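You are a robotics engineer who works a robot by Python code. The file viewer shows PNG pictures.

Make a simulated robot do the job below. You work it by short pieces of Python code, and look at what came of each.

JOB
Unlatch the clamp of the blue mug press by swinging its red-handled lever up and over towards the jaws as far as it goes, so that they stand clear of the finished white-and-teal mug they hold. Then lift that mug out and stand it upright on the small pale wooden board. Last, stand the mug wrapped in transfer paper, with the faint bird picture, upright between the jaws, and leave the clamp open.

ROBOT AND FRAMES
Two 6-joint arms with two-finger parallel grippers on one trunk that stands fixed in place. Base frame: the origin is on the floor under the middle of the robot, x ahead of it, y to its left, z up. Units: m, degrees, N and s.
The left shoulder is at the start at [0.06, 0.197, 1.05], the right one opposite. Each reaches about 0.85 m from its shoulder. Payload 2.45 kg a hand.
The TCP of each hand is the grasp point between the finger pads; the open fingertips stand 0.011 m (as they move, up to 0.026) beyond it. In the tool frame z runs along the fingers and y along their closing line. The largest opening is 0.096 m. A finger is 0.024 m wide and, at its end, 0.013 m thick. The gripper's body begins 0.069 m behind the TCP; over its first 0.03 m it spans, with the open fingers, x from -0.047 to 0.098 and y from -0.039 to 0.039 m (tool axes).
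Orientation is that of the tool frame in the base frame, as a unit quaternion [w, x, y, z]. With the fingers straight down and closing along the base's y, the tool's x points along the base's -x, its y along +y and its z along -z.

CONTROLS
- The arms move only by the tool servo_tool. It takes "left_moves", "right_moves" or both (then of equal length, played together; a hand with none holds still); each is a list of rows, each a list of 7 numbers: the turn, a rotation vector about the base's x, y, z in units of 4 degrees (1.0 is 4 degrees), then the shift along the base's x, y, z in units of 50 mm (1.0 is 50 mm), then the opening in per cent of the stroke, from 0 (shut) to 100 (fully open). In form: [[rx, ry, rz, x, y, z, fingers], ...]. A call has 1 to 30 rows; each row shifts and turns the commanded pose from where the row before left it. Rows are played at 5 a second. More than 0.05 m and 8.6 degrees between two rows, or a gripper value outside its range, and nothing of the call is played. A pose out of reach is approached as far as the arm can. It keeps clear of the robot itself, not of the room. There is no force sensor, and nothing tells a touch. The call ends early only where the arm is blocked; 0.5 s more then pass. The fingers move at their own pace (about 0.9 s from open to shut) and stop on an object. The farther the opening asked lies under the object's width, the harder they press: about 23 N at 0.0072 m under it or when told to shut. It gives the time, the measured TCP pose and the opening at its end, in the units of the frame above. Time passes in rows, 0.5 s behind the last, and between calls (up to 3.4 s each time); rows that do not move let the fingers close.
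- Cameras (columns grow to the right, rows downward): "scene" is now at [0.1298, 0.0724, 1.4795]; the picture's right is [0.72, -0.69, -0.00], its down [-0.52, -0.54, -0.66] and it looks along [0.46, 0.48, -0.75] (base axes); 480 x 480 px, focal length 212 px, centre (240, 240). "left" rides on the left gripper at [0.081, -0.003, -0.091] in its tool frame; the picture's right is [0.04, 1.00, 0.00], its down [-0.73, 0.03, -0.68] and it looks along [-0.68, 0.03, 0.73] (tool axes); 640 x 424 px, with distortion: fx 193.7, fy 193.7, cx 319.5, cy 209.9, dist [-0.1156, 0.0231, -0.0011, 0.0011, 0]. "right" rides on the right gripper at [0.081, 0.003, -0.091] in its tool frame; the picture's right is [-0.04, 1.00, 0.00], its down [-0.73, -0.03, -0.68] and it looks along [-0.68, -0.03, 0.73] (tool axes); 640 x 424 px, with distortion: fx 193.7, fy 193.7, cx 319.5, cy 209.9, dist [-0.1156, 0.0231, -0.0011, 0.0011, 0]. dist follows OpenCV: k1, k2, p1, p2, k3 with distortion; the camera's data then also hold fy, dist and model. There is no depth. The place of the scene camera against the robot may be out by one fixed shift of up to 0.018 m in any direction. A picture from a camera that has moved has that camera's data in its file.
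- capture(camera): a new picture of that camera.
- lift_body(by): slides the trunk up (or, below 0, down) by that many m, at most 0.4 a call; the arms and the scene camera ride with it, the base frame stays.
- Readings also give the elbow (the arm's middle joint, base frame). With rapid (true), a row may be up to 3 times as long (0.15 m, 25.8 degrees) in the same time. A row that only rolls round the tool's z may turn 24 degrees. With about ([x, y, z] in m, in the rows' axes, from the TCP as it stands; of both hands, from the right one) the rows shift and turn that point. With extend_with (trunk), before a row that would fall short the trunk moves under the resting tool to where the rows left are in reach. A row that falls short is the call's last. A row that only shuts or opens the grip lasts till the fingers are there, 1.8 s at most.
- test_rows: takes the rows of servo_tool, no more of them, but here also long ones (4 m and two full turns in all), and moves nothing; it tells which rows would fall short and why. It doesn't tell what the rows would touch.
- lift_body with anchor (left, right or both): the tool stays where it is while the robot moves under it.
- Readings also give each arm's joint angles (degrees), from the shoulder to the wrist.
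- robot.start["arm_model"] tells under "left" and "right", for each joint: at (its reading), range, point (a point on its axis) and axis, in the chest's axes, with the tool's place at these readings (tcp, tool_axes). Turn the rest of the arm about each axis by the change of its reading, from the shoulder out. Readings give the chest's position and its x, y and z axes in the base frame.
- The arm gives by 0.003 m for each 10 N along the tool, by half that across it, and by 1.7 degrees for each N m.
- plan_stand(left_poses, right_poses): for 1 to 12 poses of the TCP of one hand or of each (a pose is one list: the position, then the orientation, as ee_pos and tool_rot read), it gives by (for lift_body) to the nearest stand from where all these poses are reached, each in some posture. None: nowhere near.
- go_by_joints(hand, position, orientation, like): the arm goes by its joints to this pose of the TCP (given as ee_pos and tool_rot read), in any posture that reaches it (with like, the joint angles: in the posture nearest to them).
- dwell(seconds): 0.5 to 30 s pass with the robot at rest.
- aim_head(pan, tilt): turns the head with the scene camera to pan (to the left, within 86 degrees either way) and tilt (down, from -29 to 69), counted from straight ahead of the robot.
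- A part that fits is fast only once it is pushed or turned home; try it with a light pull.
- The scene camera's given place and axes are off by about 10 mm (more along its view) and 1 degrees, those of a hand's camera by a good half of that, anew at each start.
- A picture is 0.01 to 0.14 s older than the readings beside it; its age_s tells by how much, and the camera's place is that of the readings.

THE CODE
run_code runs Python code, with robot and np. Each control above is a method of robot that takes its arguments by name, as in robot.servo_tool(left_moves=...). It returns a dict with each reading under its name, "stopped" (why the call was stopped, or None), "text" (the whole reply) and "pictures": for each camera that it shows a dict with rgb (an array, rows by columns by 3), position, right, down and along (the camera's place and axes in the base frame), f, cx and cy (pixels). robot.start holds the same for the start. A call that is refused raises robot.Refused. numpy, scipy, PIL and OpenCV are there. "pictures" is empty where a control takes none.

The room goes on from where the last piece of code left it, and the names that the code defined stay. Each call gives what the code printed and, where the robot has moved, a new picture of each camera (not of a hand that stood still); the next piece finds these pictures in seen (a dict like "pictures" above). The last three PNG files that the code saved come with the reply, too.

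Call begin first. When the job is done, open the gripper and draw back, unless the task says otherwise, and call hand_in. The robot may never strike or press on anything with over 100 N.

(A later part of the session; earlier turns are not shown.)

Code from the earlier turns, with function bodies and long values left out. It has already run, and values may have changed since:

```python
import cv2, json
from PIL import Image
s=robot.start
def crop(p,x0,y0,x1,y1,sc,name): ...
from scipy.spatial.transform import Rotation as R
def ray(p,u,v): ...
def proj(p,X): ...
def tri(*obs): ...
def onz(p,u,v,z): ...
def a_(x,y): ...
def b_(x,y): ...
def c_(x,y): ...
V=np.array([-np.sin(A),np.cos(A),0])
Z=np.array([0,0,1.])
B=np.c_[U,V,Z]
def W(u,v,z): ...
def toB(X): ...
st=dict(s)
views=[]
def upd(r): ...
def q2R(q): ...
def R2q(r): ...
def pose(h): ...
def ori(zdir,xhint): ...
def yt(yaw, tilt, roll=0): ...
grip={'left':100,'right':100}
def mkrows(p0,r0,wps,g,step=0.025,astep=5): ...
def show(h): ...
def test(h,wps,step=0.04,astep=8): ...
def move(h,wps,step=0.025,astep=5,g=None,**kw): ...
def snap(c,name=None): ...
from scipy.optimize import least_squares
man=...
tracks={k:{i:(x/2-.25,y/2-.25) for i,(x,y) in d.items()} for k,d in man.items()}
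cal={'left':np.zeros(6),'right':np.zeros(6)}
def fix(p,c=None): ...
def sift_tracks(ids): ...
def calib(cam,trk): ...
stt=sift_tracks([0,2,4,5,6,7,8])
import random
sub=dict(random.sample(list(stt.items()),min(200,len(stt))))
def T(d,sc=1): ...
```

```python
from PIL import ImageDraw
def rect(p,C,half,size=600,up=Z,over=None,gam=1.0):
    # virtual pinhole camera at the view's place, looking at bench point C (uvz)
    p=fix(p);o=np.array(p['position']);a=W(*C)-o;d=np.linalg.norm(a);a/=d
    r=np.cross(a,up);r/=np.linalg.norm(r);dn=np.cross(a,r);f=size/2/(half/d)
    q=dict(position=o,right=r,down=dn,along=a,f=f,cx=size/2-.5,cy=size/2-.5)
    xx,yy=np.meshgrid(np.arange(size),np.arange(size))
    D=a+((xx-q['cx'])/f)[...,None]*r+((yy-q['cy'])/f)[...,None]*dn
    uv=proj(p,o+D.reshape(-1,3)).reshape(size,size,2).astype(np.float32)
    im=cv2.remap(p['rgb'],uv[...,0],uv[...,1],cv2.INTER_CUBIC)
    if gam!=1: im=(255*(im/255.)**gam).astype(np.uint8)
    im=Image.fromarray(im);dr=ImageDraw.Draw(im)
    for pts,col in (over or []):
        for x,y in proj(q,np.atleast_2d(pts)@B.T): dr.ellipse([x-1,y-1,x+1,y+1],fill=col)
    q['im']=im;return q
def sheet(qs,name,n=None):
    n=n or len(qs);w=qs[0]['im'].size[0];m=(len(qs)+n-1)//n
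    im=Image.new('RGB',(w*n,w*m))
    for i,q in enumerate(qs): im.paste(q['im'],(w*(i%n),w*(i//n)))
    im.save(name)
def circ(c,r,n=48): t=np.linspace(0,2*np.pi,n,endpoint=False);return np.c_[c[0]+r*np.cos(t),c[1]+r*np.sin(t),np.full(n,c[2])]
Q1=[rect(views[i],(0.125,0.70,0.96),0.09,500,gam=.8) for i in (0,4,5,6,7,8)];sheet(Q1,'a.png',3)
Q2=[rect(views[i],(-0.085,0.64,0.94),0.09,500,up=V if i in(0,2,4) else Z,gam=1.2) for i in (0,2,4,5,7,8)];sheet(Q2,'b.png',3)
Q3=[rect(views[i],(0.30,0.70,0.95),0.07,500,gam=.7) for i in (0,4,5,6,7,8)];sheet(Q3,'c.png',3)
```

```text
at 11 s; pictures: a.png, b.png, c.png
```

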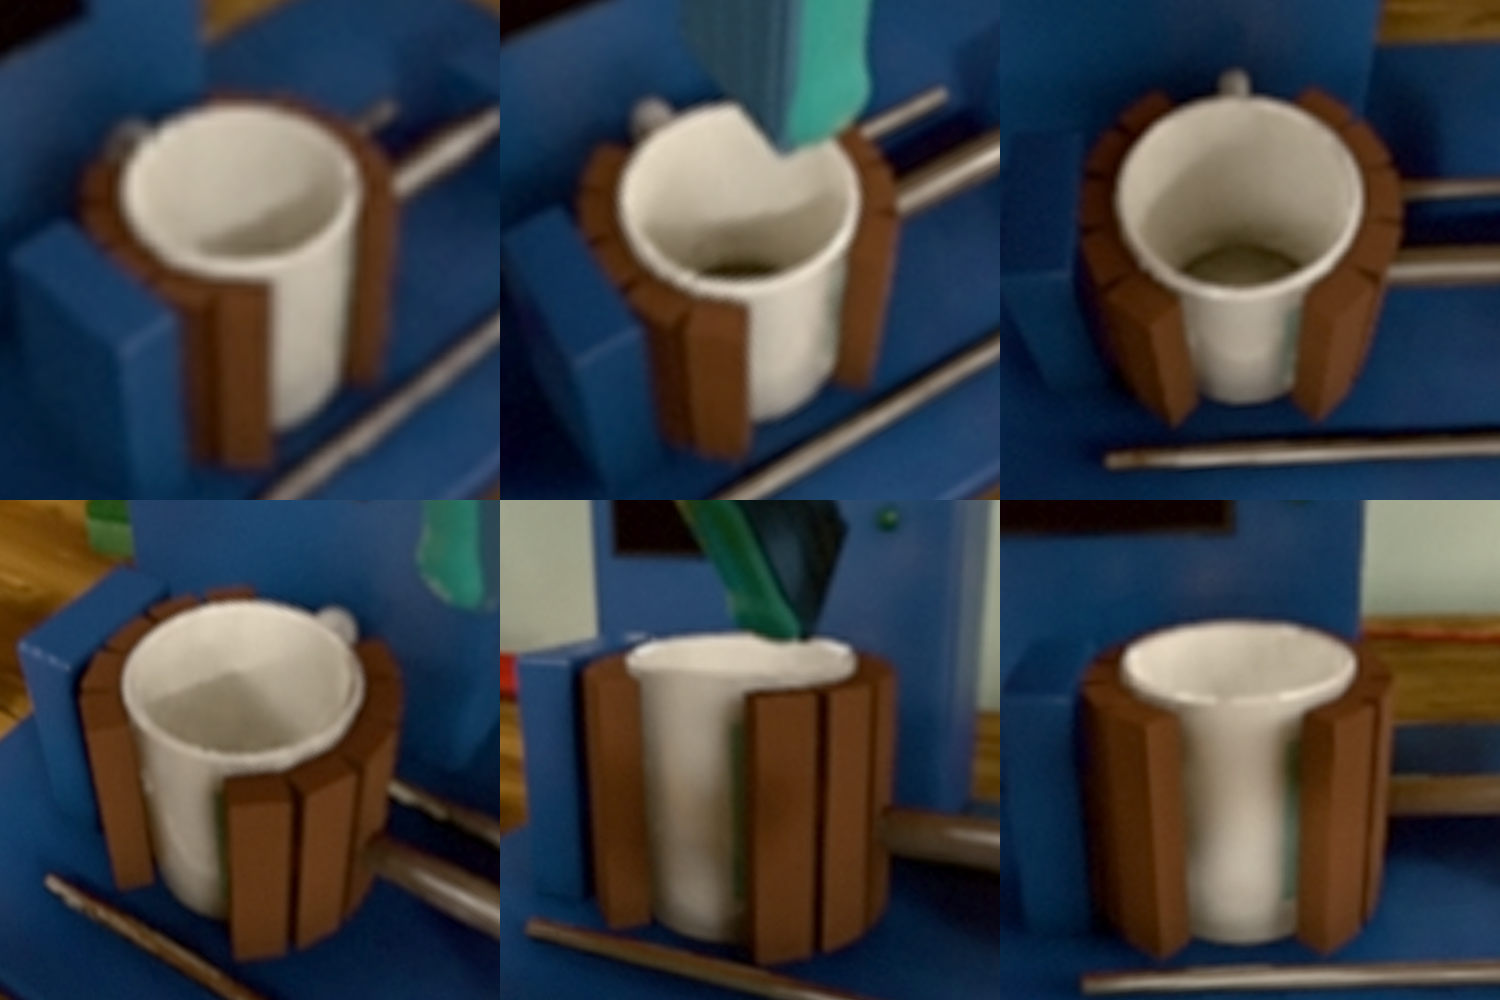

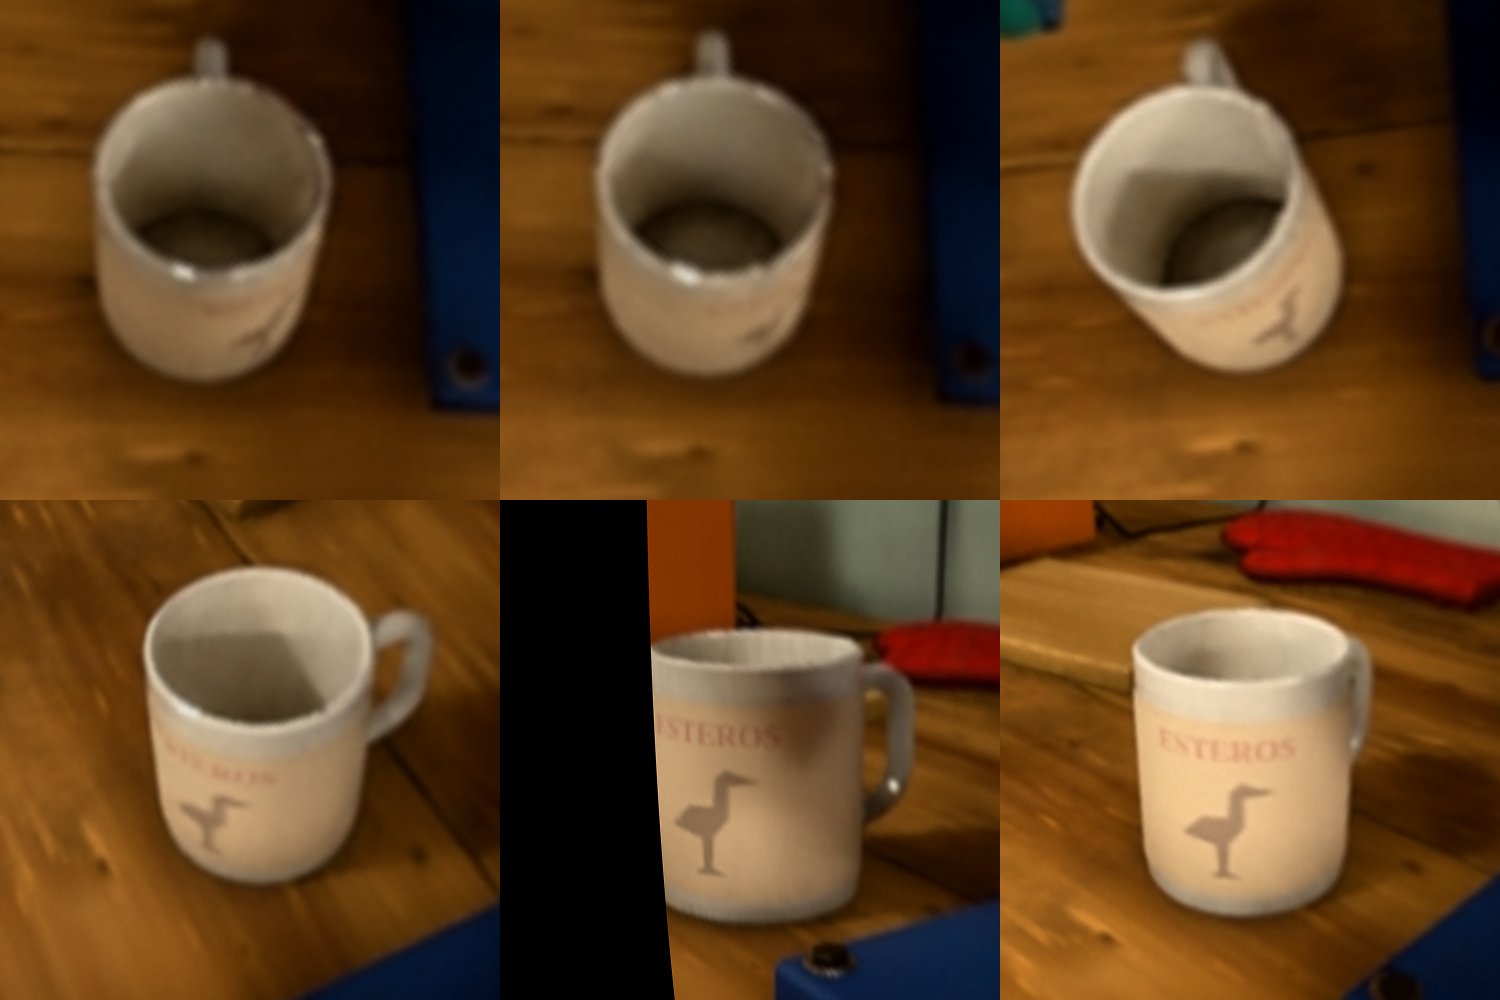

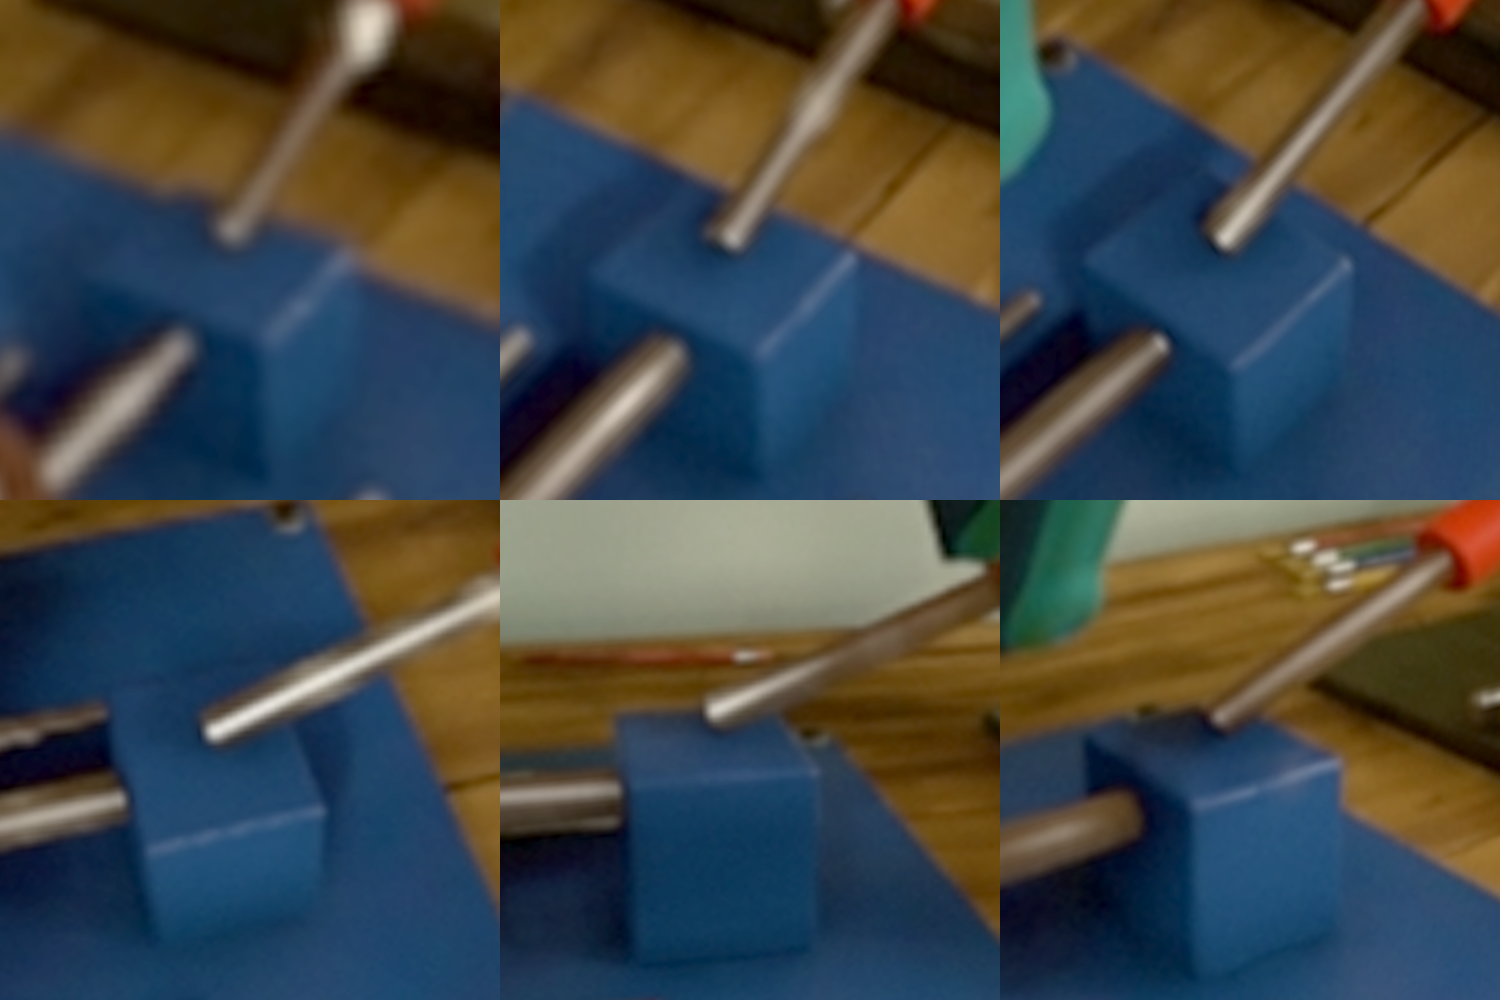

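```python
def sq(Q,x,y,n=3,w=500): return (Q[int(y//w)*n+int(x//w)],x%w,y%w)
def TS(Q,pl,n=3,w=500):
    X,e=tri(*[sq(Q,x,y,n,w) for x,y in pl]);return toB(X),e
def fitc(obs,x0,r=None,z=None):
    def res(x):
        c=circ([x[0],x[1],x[2] if z is None else z],x[3] if r is None else r,720)@B.T;o=[]
        for q,u,v in obs:
            pp=proj(q,c);d=np.linalg.norm(pp-[u,v],axis=1);i=d.argmin()
            t=pp[(i+1)%720]-pp[i-1];t/=np.linalg.norm(t);e=np.array([u,v])-pp[i];o.append(e[0]*t[1]-e[1]*t[0])
        return np.array(o)
    o=least_squares(res,x0,x_scale=0.002,diff_step=1e-4);return o.x,np.sqrt(np.mean(o.fun**2))
m1=[(122,190),(240,102),(360,190),(240,279),(620,198),(740,298),(860,198),(1117,197),(1240,96),(1363,197),(1240,301),(122,685),(243,601),(364,685),(243,767),(627,659),(856,659),(1123,662),(1240,621),(1357,662),(1240,704)]
print('mug1 rim',fitc([sq(Q1,*p) for p in m1],[.125,.7,.99,.04]))
m2=[(95,180),(212,77),(332,180),(212,283),(596,180),(714,76),(833,180),(714,286),(1073,205),(1190,86),(1302,180),(1170,303),(145,648),(258,567),(372,648),(258,730),(863,650),(755,629),(1133,647),(1245,608),(1356,647),(1245,686)]
print('mug2 rim',fitc([sq(Q2,*p) for p in m2],[-.085,.64,.98,.04]))
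print('mug2 bottom',fitc([sq(Q2,*p) for p in [(205,381),(710,377),(1255,371),(260,884),(760,923),(1245,915)]],[-.085,.64,.88,.04],r=0.038))
print('mug1 bottom',fitc([sq(Q1,*p) for p in [(1243,403),(1243,942),(780,420),(310,418),(190,905),(700,938)]],[.125,.7,.9,.04],r=0.038))
print('mug2 handle top',TS(Q2,[(210,48),(713,42),(1202,50),(412,622),(897,680)]))
print('mug1 handle top',TS(Q1,[(130,130),(650,112),(1234,82),(340,620)]))
print('L jaw front tip top',TS(Q1,[(270,285),(748,308),(1178,297),(1178,713)]))
print('R jaw front tip top',TS(Q1,[(1303,295),(228,778),(748,694),(1303,712)]))
print('L jaw back tip',TS(Q1,[(1170,108),(252,600)]),'R jaw back tip',TS(Q1,[(1303,105),(362,645)]))
print('fixed block FL top',TS(Q1,[(125,352),(574,366),(22,645)]))
print('pivot',TS(Q3,[(232,236),(728,241),(1222,240),(211,728),(712,712),(1215,720)]))
print('block FL',TS(Q3,[(265,347),(757,358),(1232,369),(148,853),(626,783),(1195,805)]))
print('block FR',TS(Q3,[(352,260),(855,258),(1351,264),(323,808),(818,772),(1340,762)]))
print('block FL bottom',TS(Q3,[(763,480),(1240,470),(163,944),(636,964),(1200,978)]))
Q4=[rect(views[i],(-0.33,0.76,0.88),0.2,500,up=V if i in(0,2,4) else Z) for i in (0,2,4,5,8,4)];sheet(Q4,'a.png',3)
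```

```text
mug1 rim (array([0.1217, 0.7008, 0.9938, 0.0406]), np.float64(2.7770613084339444))
mug2 rim (array([-0.0994,  0.6505,  0.9746,  0.0399]), np.float64(2.2349573289224516))
mug2 bottom (array([-0.0995,  0.6492,  0.8819,  0.04  ]), np.float64(0.6115496748592345))
mug1 bottom (array([0.1049, 0.6976, 0.9024, 0.04  ]), np.float64(2.048970834226495))
mug2 handle top (array([-0.1004,  0.7173,  0.955 ]), [0.0008, 0.0008, 0.0009, 0.0015, 0.0013])
mug1 handle top (array([0.1223, 0.765 , 0.9757]), [0.0013, 0.0012, 0.0013, 0.0008])
L jaw front tip top (array([0.1015, 0.6644, 0.9889]), [0.001, 0.0011, 0.0013, 0.0008])
R jaw front tip top (array([0.1407, 0.6651, 0.9886]), [0.0003, 0.0011, 0.0003, 0.0007])
L jaw back tip (array([0.0981, 0.7413, 0.9896]), [0.0004, 0.0004]) R jaw back tip (array([0.1454, 0.7405, 0.9905]), [0.0002, 0.0002])
fixed block FL top (array([0.0461, 0.6726, 0.9904]), [0.0011, 0.0013, 0.0004])
pivot (array([0.2895, 0.7002, 0.9617]), [0.001, 0.0004, 0.0006, 0.0007, 0.0001, 0.0008])
block FL (array([0.2645, 0.6733, 0.9527]), [0.0007, 0.0004, 0.0011, 0.0012, 0.0009, 0.0003])
block FR (array([0.3127, 0.6741, 0.9514]), [0.0021, 0.001, 0.0009, 0.0009, 0.0006, 0.0012])
block FL bottom (array([0.2655, 0.6728, 0.9024]), [0.0005, 0.0015, 0.0007, 0.0016, 0.0005])
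at 11 s; pictures: a.png
```

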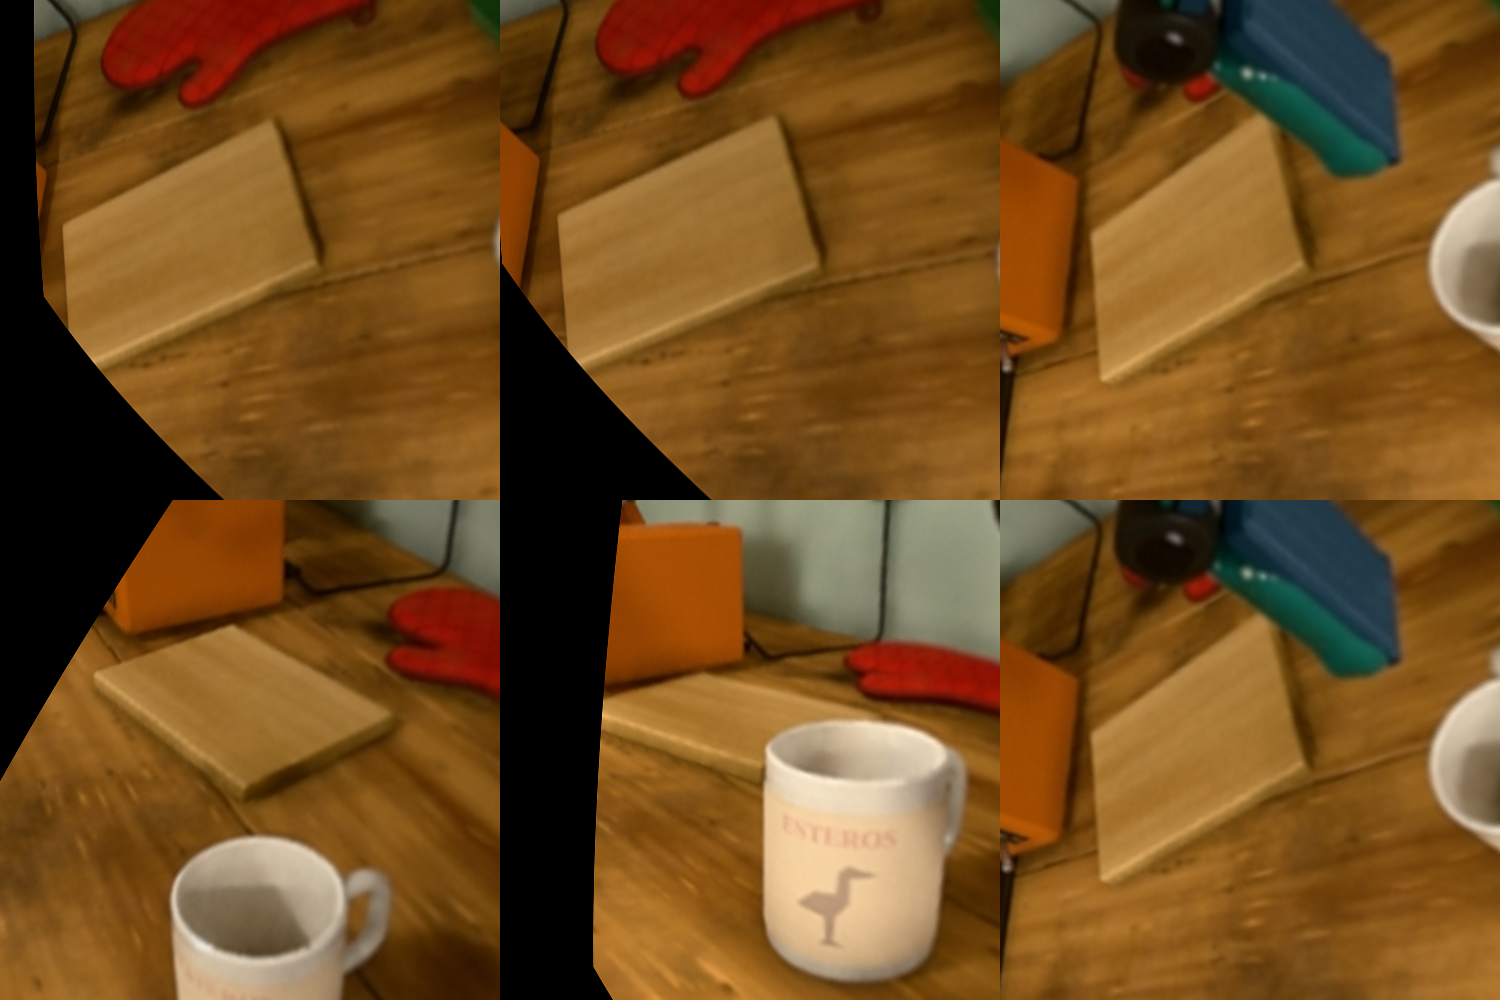

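```python
print('board',TS(Q4,[(274,121),(776,117),(392,713)]),TS(Q4,[(318,260),(819,260),(1305,262),(245,786)]),TS(Q4,[(64,226),(559,215),(1091,238),(232,626),(700,674)]),TS(Q4,[(1102,378),(96,676)]))
AM=s['arm_model']
def fk(h,J,cz=None):
    m=AM[h];Rm=np.eye(3);t=np.zeros(3);pts=[]
    for i in range(7):
        pt=np.array(m['point'][i]);pts.append(Rm@pt+t)
        if i==2: continue
        Ri=R.from_rotvec(np.array(m['axis'][i])/np.linalg.norm(m['axis'][i])*np.radians(J[i]-m['at'][i])).as_matrix()
        t=t+Rm@(pt-Ri@pt);Rm=Rm@Ri
    c=np.array(st['chest position']).copy()
    if cz is not None:c[2]=cz
    return Rm@np.array(m['tcp'])+t+c,R.from_matrix(Rm@np.array(m['tool_axes']).T),np.array(pts)+c
def ik(h,p,r,J0,cz=None):
    idx=[0,1,3,4,5,6]
    def res(x):
        J=np.zeros(7);J[idx]=x;pp,rr,_=fk(h,J,cz);return np.r_[(pp-p)*1000,np.degrees((rr*r.inv()).as_rotvec())*3]
    o=least_squares(res,np.array(J0,float)[idx]);J=np.zeros(7);J[idx]=o.x;return J,np.linalg.norm(o.fun)
print(fk('left',st['left_joint angles'])[0],st['left_ee_pos'])
PIV=np.array([0.2895,0.7005,0.962])
def lev(th,r=0.128,back=0,sgn=1):
    t=np.radians(th);rad=W(np.cos(t),0,np.sin(t))
    return W(*PIV)+rad*r-V*back,ori(V,sgn*rad)
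for cz in (1.1,1.0):
  for sgn in (1,-1):
    J=st['left_joint angles'];print('cz',cz,'sgn',sgn)
    for th,bk in [(20,.08),(20,0),(50,0),(80,0),(110,0),(140,0),(160,0),(140,.08)]:
        J,e=ik('left',*lev(th,back=bk,sgn=sgn),J,cz);print(th,bk,J.round(0),round(e,1),toB(fk('left',J,cz)[2][3]))
```

```text
board (array([-0.2978,  0.8707,  0.9001]), [0.0018, 0.0005, 0.0021]) (array([-0.2669,  0.725 ,  0.8973]), [0.0012, 0.002, 0.0016, 0.0007]) (array([-0.5128,  0.8283,  0.8942]), [0.0006, 0.0022, 0.0042, 0.0029, 0.0011]) (array([-0.484 ,  0.6809,  0.8897]), [0.0002, 0.0002])
[0.4791 0.3099 1.0613] [0.479, 0.3116, 1.0598]
cz 1.1 sgn 1
20 0.08 [ -17.   76.    0.   66. -122.   84.  243.] 0.0 [0.184  0.3518 1.1773]
20 0 [ -11.   81.    0.   49. -125.   73.  235.] 0.0 [0.1747 0.378  1.1368]
50 0 [ -10.   68.    0.   67. -127.   76.  270.] 0.0 [0.1438 0.3905 1.211 ]
80 0 [  -8.   56.    0.   85. -130.   79.  306.] 0.0 [0.0995 0.4008 1.2654]
110 0 [  -3.   48.    0.  100. -135.   82.  343.] 0.0 [0.0588 0.413  1.2903]
140 0 [   4.   48.    0.  109. -142.   86.  381.] 0.0 [0.0363 0.4328 1.2818]
160 0 [   8.   52.    0.  111. -146.   90.  406.] 0.0 [0.0338 0.4497 1.2577]
140 0.08 [  -4.   47.    0.  122. -134.   96.  387.] 0.0 [0.0578 0.4067 1.2986]
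cz 1.1 sgn -1
20 0.08 [ -17.   76.    0.   66. -122.   84.   63.] 0.0 [0.184  0.3518 1.1774]
20 0 [ -11.   81.    0.   49. -125.   73.   55.] 0.0 [0.1747 0.378  1.1369]
50 0 [ -10.   67.    0.   67. -127.   76.   89.] 0.0 [0.1437 0.3905 1.2111]
80 0 [  -8.   56.    0.   85. -130.   79.  126.] 0.0 [0.0994 0.4008 1.2655]
110 0 [  -3.   48.    0.  100. -135.   82.  163.] 0.0 [0.0587 0.413  1.2904]
140 0 [   4.   48.    0.  109. -142.   86.  201.] 0.0 [0.0363 0.4329 1.2818]
160 0 [   8.   52.    0.  111. -146.   90.  226.] 0.0 [0.0338 0.4498 1.2576]
140 0.08 [  -4.   47.    0.  122. -134.   96.  207.] 0.0 [0.0577 0.4067 1.2986]
cz 1.0 sgn 1
20 0.08 [ -21.   65.    0.   69. -118.   82.  235.] 0.0 [0.1629 0.3438 1.1422]
20 0 [ -14.   70.    0.   53. -121.   72.  228.] 0.0 [0.1609 0.3733 1.1033]
50 0 [ -14.   58.    0.   67. -122.   73.  259.] 0.0 [0.1242 0.3768 1.1644]
80 0 [ -12.   46.    0.   83. -124.   74.  294.] 0.0 [0.0733 0.3798 1.2142]
110 0 [  -7.   37.    0.   98. -129.   75.  332.] 0.0 [0.0261 0.3836 1.2412]
140 0 [  -1.   35.    0.  110. -136.   78.  371.] 0.0 [0.0004 0.3958 1.2423]
160 0 [   3.   37.    0.  114. -141.   82.  397.] 0.0 [-0.0003  0.4114  1.2278]
140 0.08 [ -10.   32.    0.  122. -129.   88.  375.] 0.0 [0.0073 0.3669 1.2626]
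cz 1.0 sgn -1
20 0.08 [ -21.   65.    0.   69. -118.   82.   55.] 0.0 [0.1629 0.3438 1.1423]
20 0 [ -14.   70.    0.   53. -121.   72.   48.] 0.0 [0.1609 0.3733 1.1034]
50 0 [ -14.   58.    0.   67. -122.   73.   79.] 0.0 [0.1241 0.3768 1.1645]
80 0 [ -12.   46.    0.   83. -124.   74.  114.] 0.0 [0.0732 0.3797 1.2143]
110 0 [  -7.   37.    0.   98. -129.   75.  152.] 0.0 [0.026  0.3836 1.2413]
140 0 [  -1.   35.    0.  110. -136.   78.  191.] 0.0 [0.0004 0.3958 1.2423]
160 0 [   3.   37.    0.  114. -141.   82.  217.] 0.0 [-0.0004  0.4114  1.2278]
140 0.08 [ -10.   32.    0.  122. -129.   88.  195.] 0.0 [0.0073 0.3669 1.2626]
at 11 s; pictures: none, as the robot has not moved
```

```python
test('right',[(np.array([0.48,-0.22,1.27]),yt(60,10))])
move('right',[(np.array([0.48,-0.22,1.27]),yt(60,10))],step=0.03,astep=6)
def jpath(h,Js,n=12):
    J0=np.array(st[h+'_joint angles'],float);w=[]
    for J1 in Js:
        for t in np.linspace(0,1,n+1)[1:]:
            p,r,_=fk(h,J0+(J1-J0)*t);w.append((p,r))
        J0=J1
    return w
Ja,e=ik('left',W(0.2,0.54,1.14),yt(45,50),st['left_joint angles']);print(Ja,e)
p,r=lev(20.5,back=0.09);Jb,e=ik('left',p+Z*0.1,r,[-17,76,0,66,-122,84,-117]);print(Jb,e)
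wp=jpath('left',[Ja],3)
J0=Ja
for t in np.linspace(0,1,11):
    p,r,_=fk('left',Ja+(Jb-Ja)*t);print(toB(p),toB(p+r.apply([0.098,0,-0.1])))
```

```text
every row is in reach
err mm [-2.1 -0.7  1.6] deg 0.3
right uvz [0.4929 0.1831 1.2716] w 0.0959 J [-11.7, 16.6, 0.0, 65.2, -12.2, 95.3, -50.5] chest z 1.0991 t 14.3
[-21.2697  17.1436   0.     114.9213 -80.3069  62.7222 110.8363] 3.587521866712809e-13
[ -21.6305   64.4867    0.       71.0762 -117.8563   83.3587 -123.6282] 1.6400734871241755e-10
[0.2  0.54 1.14] [0.2    0.4004 1.1292]
[0.2222 0.5556 1.142 ] [0.1813 0.4222 1.13  ]
[0.2446 0.5696 1.1427] [0.1708 0.4506 1.1449]
[0.267  0.5818 1.1423] [0.1748 0.4803 1.1706]
[0.2893 0.5922 1.1407] [0.1965 0.5064 1.2009]
[0.3112 0.6006 1.1379] [0.2357 0.5249 1.2282]
[0.3326 0.607  1.1339] [0.2888 0.534  1.245 ]
[0.3534 0.6112 1.1288] [0.3494 0.5342 1.2457]
[0.3732 0.6132 1.1225] [0.4099 0.528  1.2274]
[0.3919 0.613  1.1152] [0.4626 0.5189 1.1912]
[0.4094 0.6105 1.1068] [0.5012 0.5105 1.1411]
at 14 s; pictures: scene, right
```

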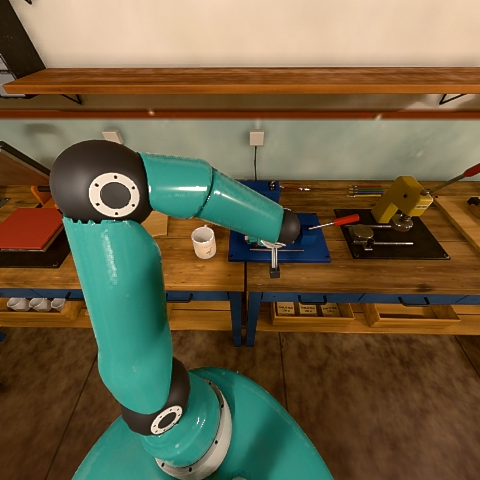

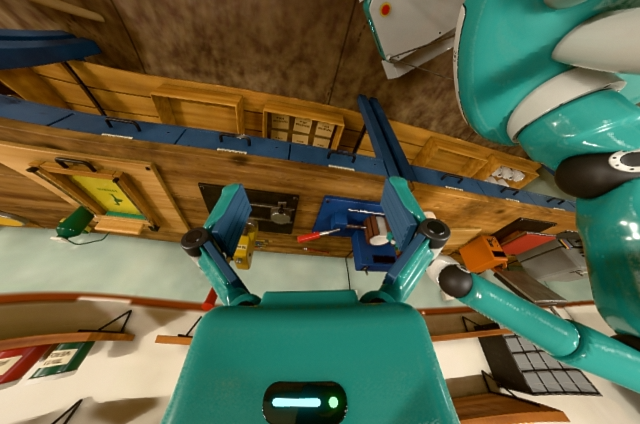

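```python
wp=jpath('left',[Ja],2)
for t in np.linspace(0,1,9)[1:]:
    p,r,_=fk('left',Ja+(Jb-Ja)*t);wp.append((p,r))
move('left',wp,step=0.03,astep=8);snap('left','a.png')
move('left',[lev(20.5,back=0.08)],g=65);snap('left','b.png')
```

```text
err mm [2.  0.6 0.2] deg 0.23
left uvz [0.4114 0.6111 1.107 ] w 0.0959 J [-21.8, 64.5, 0.0, 70.7, -117.8, 83.3, -124.2] chest z 1.0991 t 22.6
view 9 left
err mm [-1.9 -0.4 -0.6] deg 0.13
left uvz [0.4075 0.6201 1.0062] w 0.062 J [-17.4, 75.6, 0.0, 67.2, -121.9, 84.6, -115.8] chest z 1.0991 t 24.1
view 10 left
at 24 s; pictures: scene, left, a.png, b.png
```

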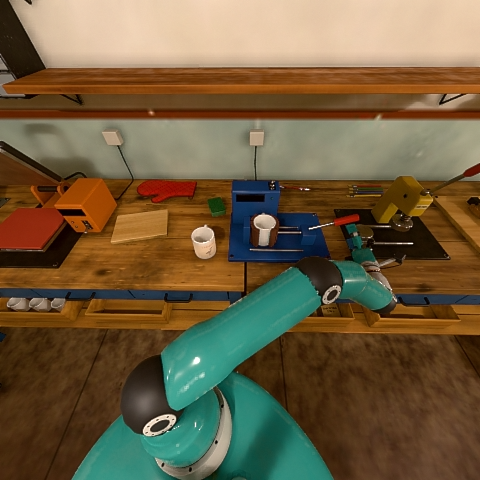

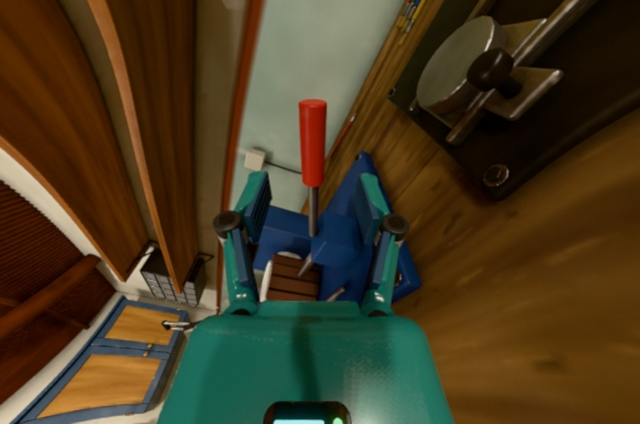

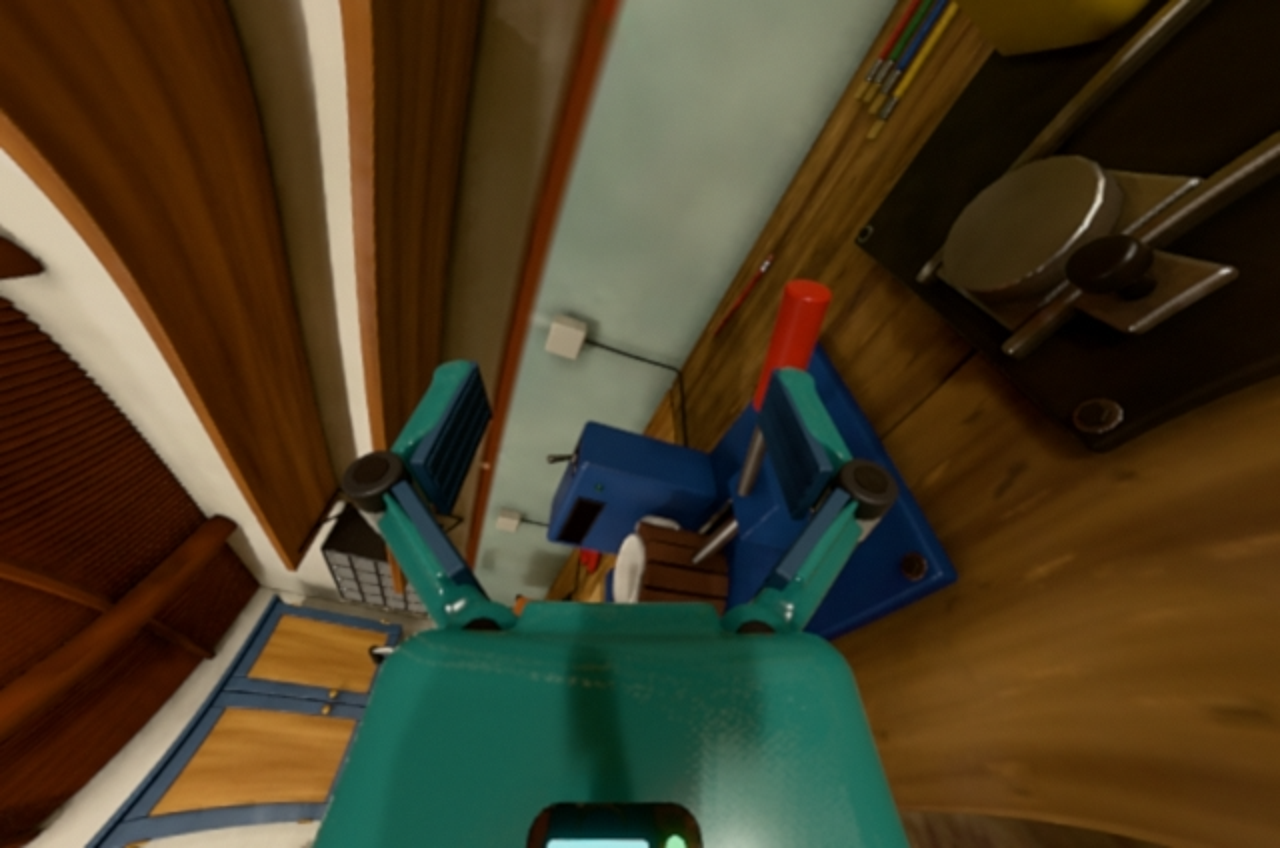

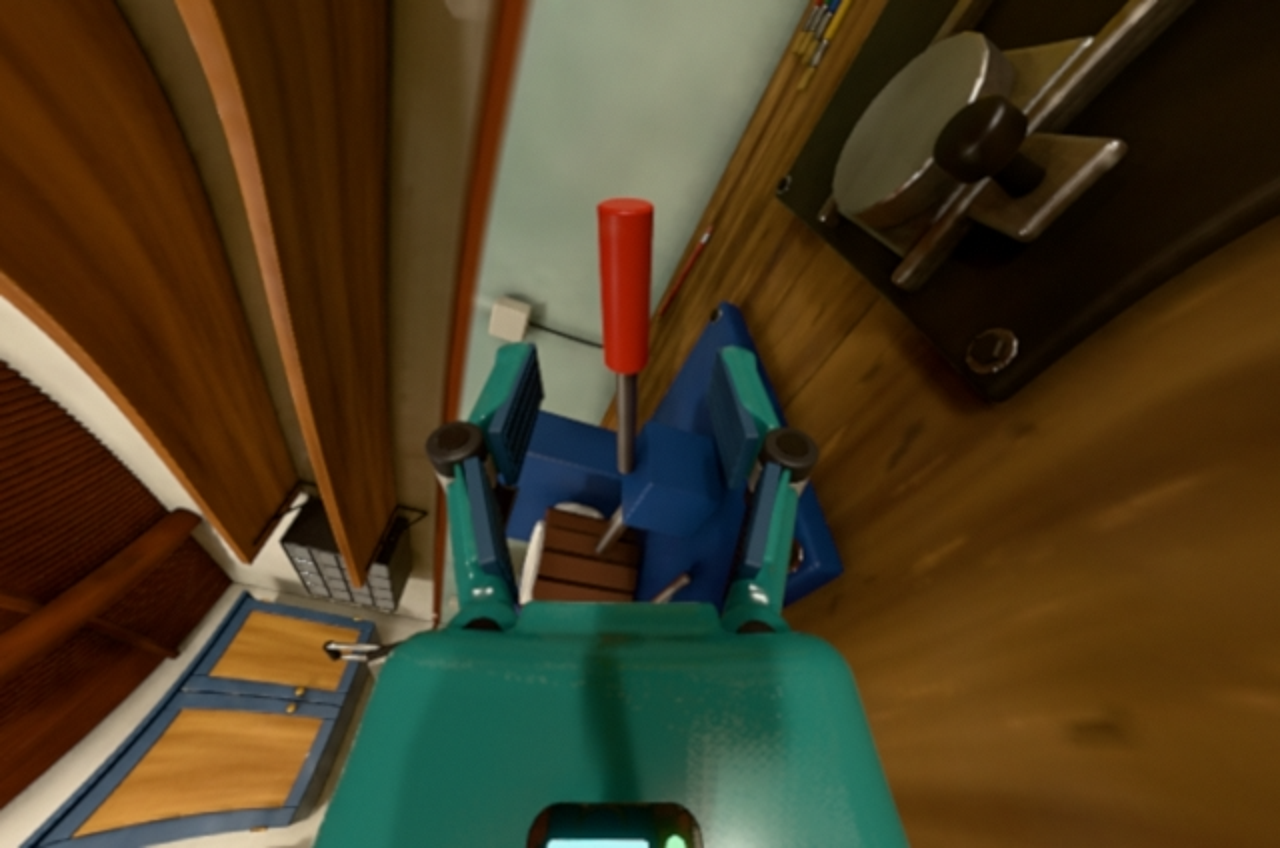

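```python
p=fix(views[10])
for r_ in (0,0.09,0.17): print(r_,proj(p,lev(20.5,r_)[0])*2+.5)
tp,tr=pose('left')
for y in (-.031,0,.031): print(y,proj(p,tp+tr.apply([0.012,y,0.02]))*2+.5)
tracks['hend'][10]=(626/2-.25,206/2-.25);tracks['hend'][9]=(806/2-.25,292/2-.25);tracks['lbase'][10]=(626/2-.25,468/2-.25);tracks['lbase'][9]=(744/2-.25,492/2-.25)
print(T(tracks['hend']),T(tracks['lbase']))
move('left',[lev(20.5,back=0.0)],step=0.015);snap('left','a.png')
```

```text
0 [[622.0841 468.9067]]
0.09 [[624.0116 361.613 ]]
0.17 [[627.6014 199.9897]]
-0.031 [[530.0145 345.6365]]
0 [[622.0161 347.6792]]
0.031 [[713.3838 350.5886]]
(array([0.4466, 0.7   , 1.0231]), [0.0007, 0.0012, 0.0012, 0.0009, 0.0013, 0.0018, 0.0007]) (array([0.2898, 0.7024, 0.9609]), [0.0001, 0.0007, 0.0019, 0.0013, 0.0005, 0.0024, 0.0017, 0.0021])
err mm [ 1.6  0.9 -0.8] deg 0.15
left uvz [0.411  0.7014 1.006 ] w 0.062 J [-10.8, 81.0, 0.0, 48.7, -125.0, 73.5, -124.4] chest z 1.0991 t 25.7
view 11 left
at 26 s; pictures: scene, left, a.png
```

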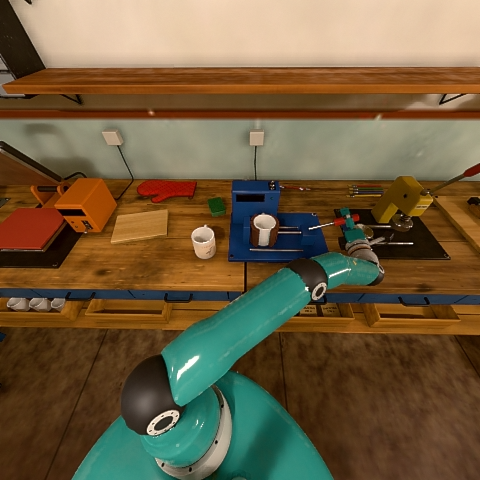

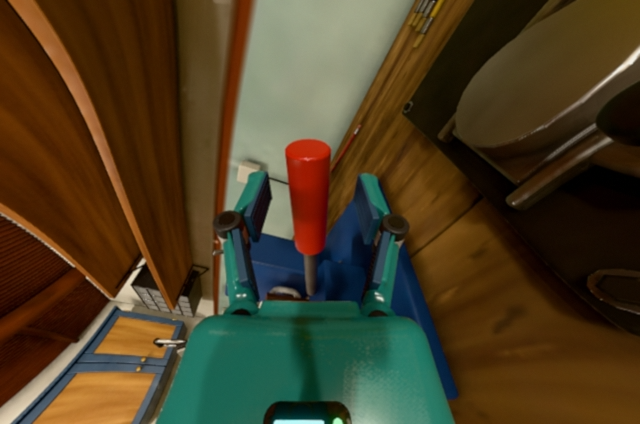

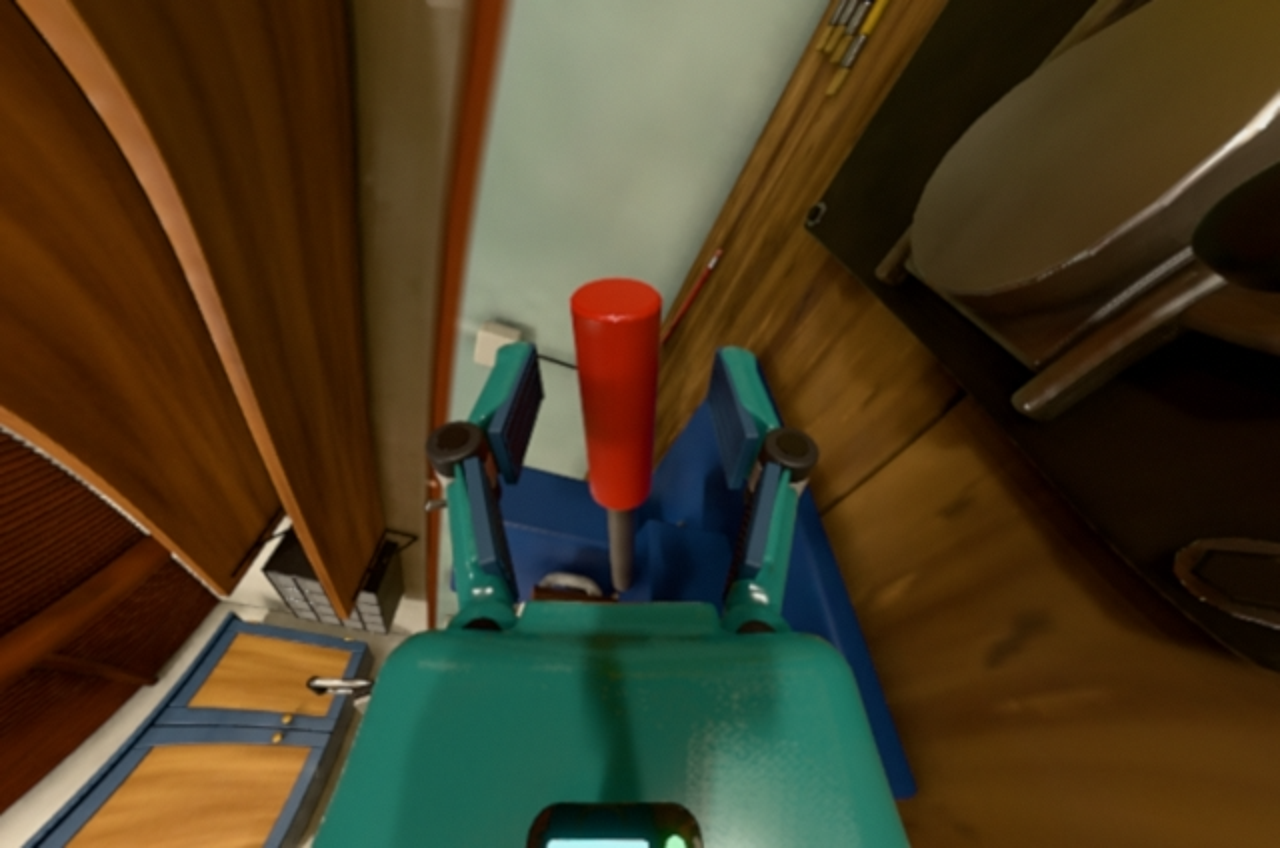

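```python
def setgrip(h,g,n=1):
    grip[h]=g;r=upd(robot.servo_tool(**{h+'_moves':[[0,0,0,0,0,0,g]]*n}));show(h);return r
def levstate():
    p,r=pose('left');d=toB(p)-PIV;x=toB(r.apply([1,0,0]))
    print('  pos angle %.2f radius %.4f v %.4f tool angle %.2f w %.4f'%(np.degrees(np.arctan2(d[2],d[0])),np.hypot(d[0],d[2]),d[1],np.degrees(np.arctan2(x[2],x[0])),st['left_gripper_width']))
move('left',[lev(21)]);levstate()
setgrip('left',0,2);levstate()
TH=21
def swing(to,d=2.5):
    global TH
    n=int(np.ceil(abs(to-TH)/d));wp=[lev(t) for t in np.linspace(TH,to,n+1)[1:]]
    rows=mkrows(*lev(TH),wp,grip['left'],1,100)
    r=upd(robot.servo_tool(left_moves=rows));TH=to;print('cmd',to);levstate();return r
swing(26,1.5);swing(36,2);snap('left','a.png')
```

```text
err mm [-0.  -0.3  1.3] deg 0.39
left uvz [0.409  0.7002 1.0092] w 0.062 J [-10.8, 80.2, 0.0, 49.9, -125.2, 73.7, -123.9] chest z 1.0991 t 26.2
  pos angle 21.55 radius 0.1285 v -0.0003 tool angle 20.63 w 0.0620
left uvz [0.4096 0.7001 1.0067] w 0.0233 J [-10.8, 80.2, 0.0, 50.0, -125.1, 73.6, -123.4] chest z 1.0988 t 27.4
  pos angle 20.41 radius 0.1282 v -0.0004 tool angle 21.09 w 0.0233
cmd 26
  pos angle 25.13 radius 0.1293 v -0.0012 tool angle 26.04 w 0.0227
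cmd 36
  pos angle 35.76 radius 0.1275 v -0.0004 tool angle 36.12 w 0.0227
view 12 left
at 30 s; pictures: scene, left, a.png
```

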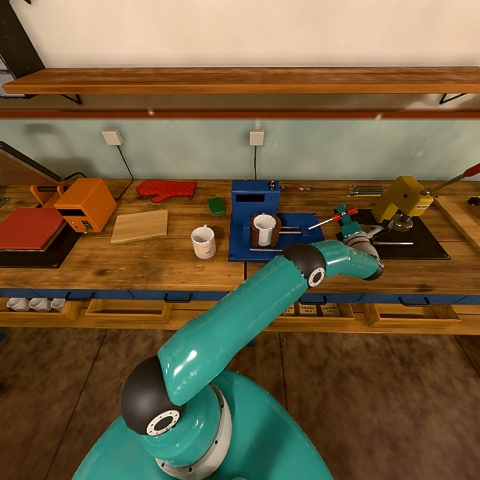

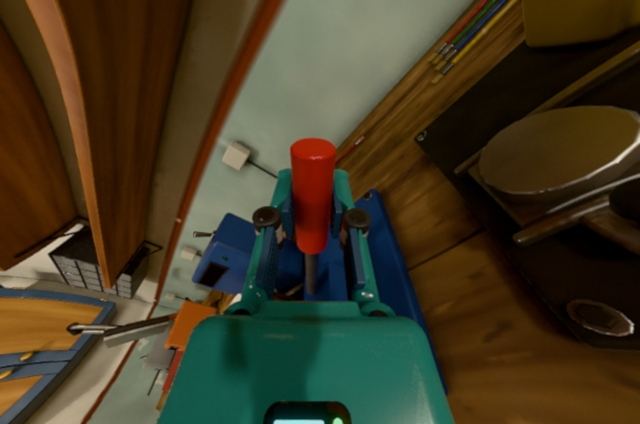

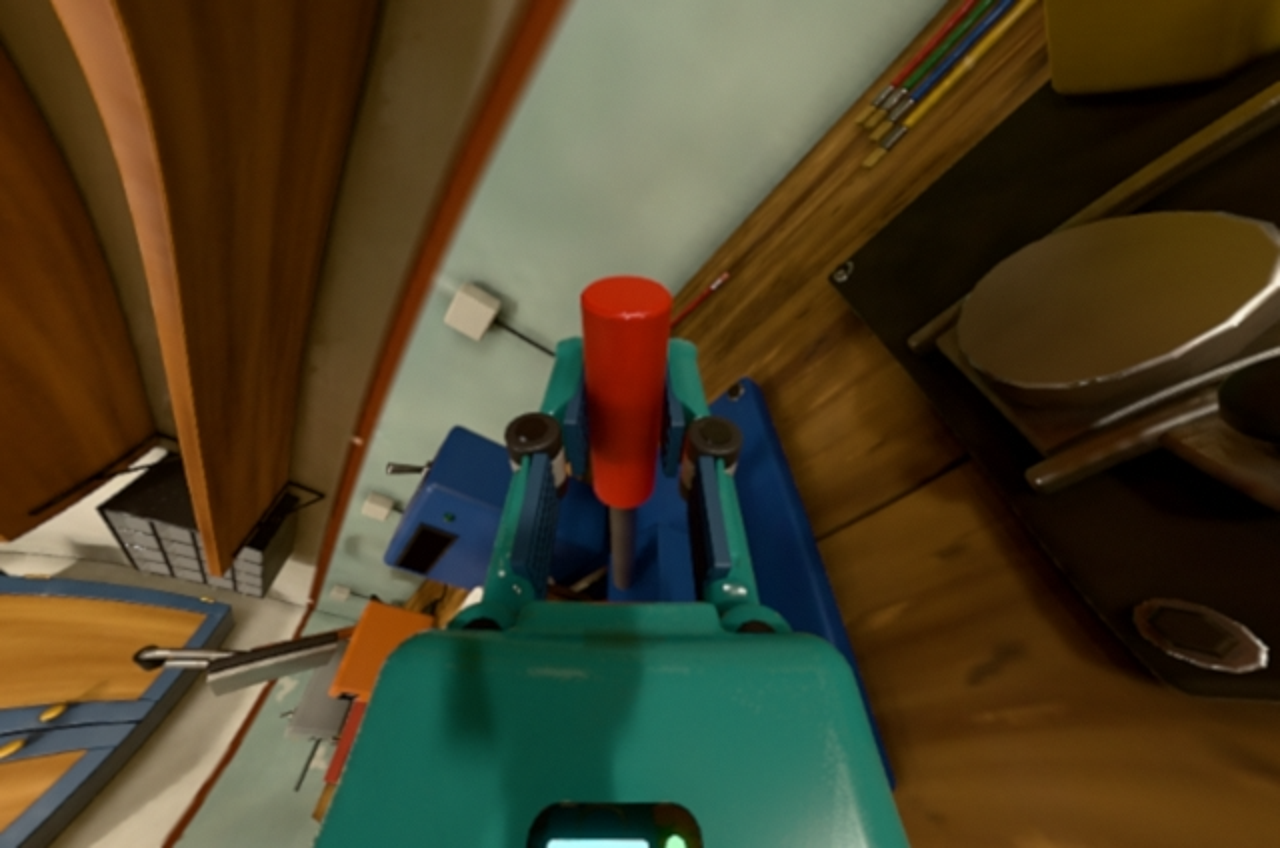

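```python
def lag():
    p,r=pose('left');d=toB(p)-PIV;return TH-np.degrees(np.arctan2(d[2],d[0]))
swing(50);swing(65)
while TH<100 and lag()<1.5:
    swing(TH+4,2)
snap('left','a.png')
```

```text
cmd 50
  pos angle 50.24 radius 0.1272 v -0.0007 tool angle 50.45 w 0.0232
cmd 65
  pos angle 64.79 radius 0.1273 v -0.0005 tool angle 65.20 w 0.0228
cmd 69
  pos angle 68.85 radius 0.1270 v -0.0006 tool angle 69.21 w 0.0228
cmd 73
  pos angle 72.72 radius 0.1273 v -0.0001 tool angle 73.33 w 0.0228
cmd 77
  pos angle 76.86 radius 0.1262 v -0.0005 tool angle 77.15 w 0.0228
cmd 81
  pos angle 81.00 radius 0.1275 v -0.0010 tool angle 81.02 w 0.0228
cmd 85
  pos angle 84.38 radius 0.1277 v 0.0002 tool angle 84.80 w 0.0228
cmd 89
  pos angle 88.61 radius 0.1274 v -0.0002 tool angle 88.81 w 0.0228
cmd 93
  pos angle 89.85 radius 0.1286 v 0.0002 tool angle 91.40 w 0.0233
view 13 left
at 39 s; pictures: scene, right, left, a.png
```

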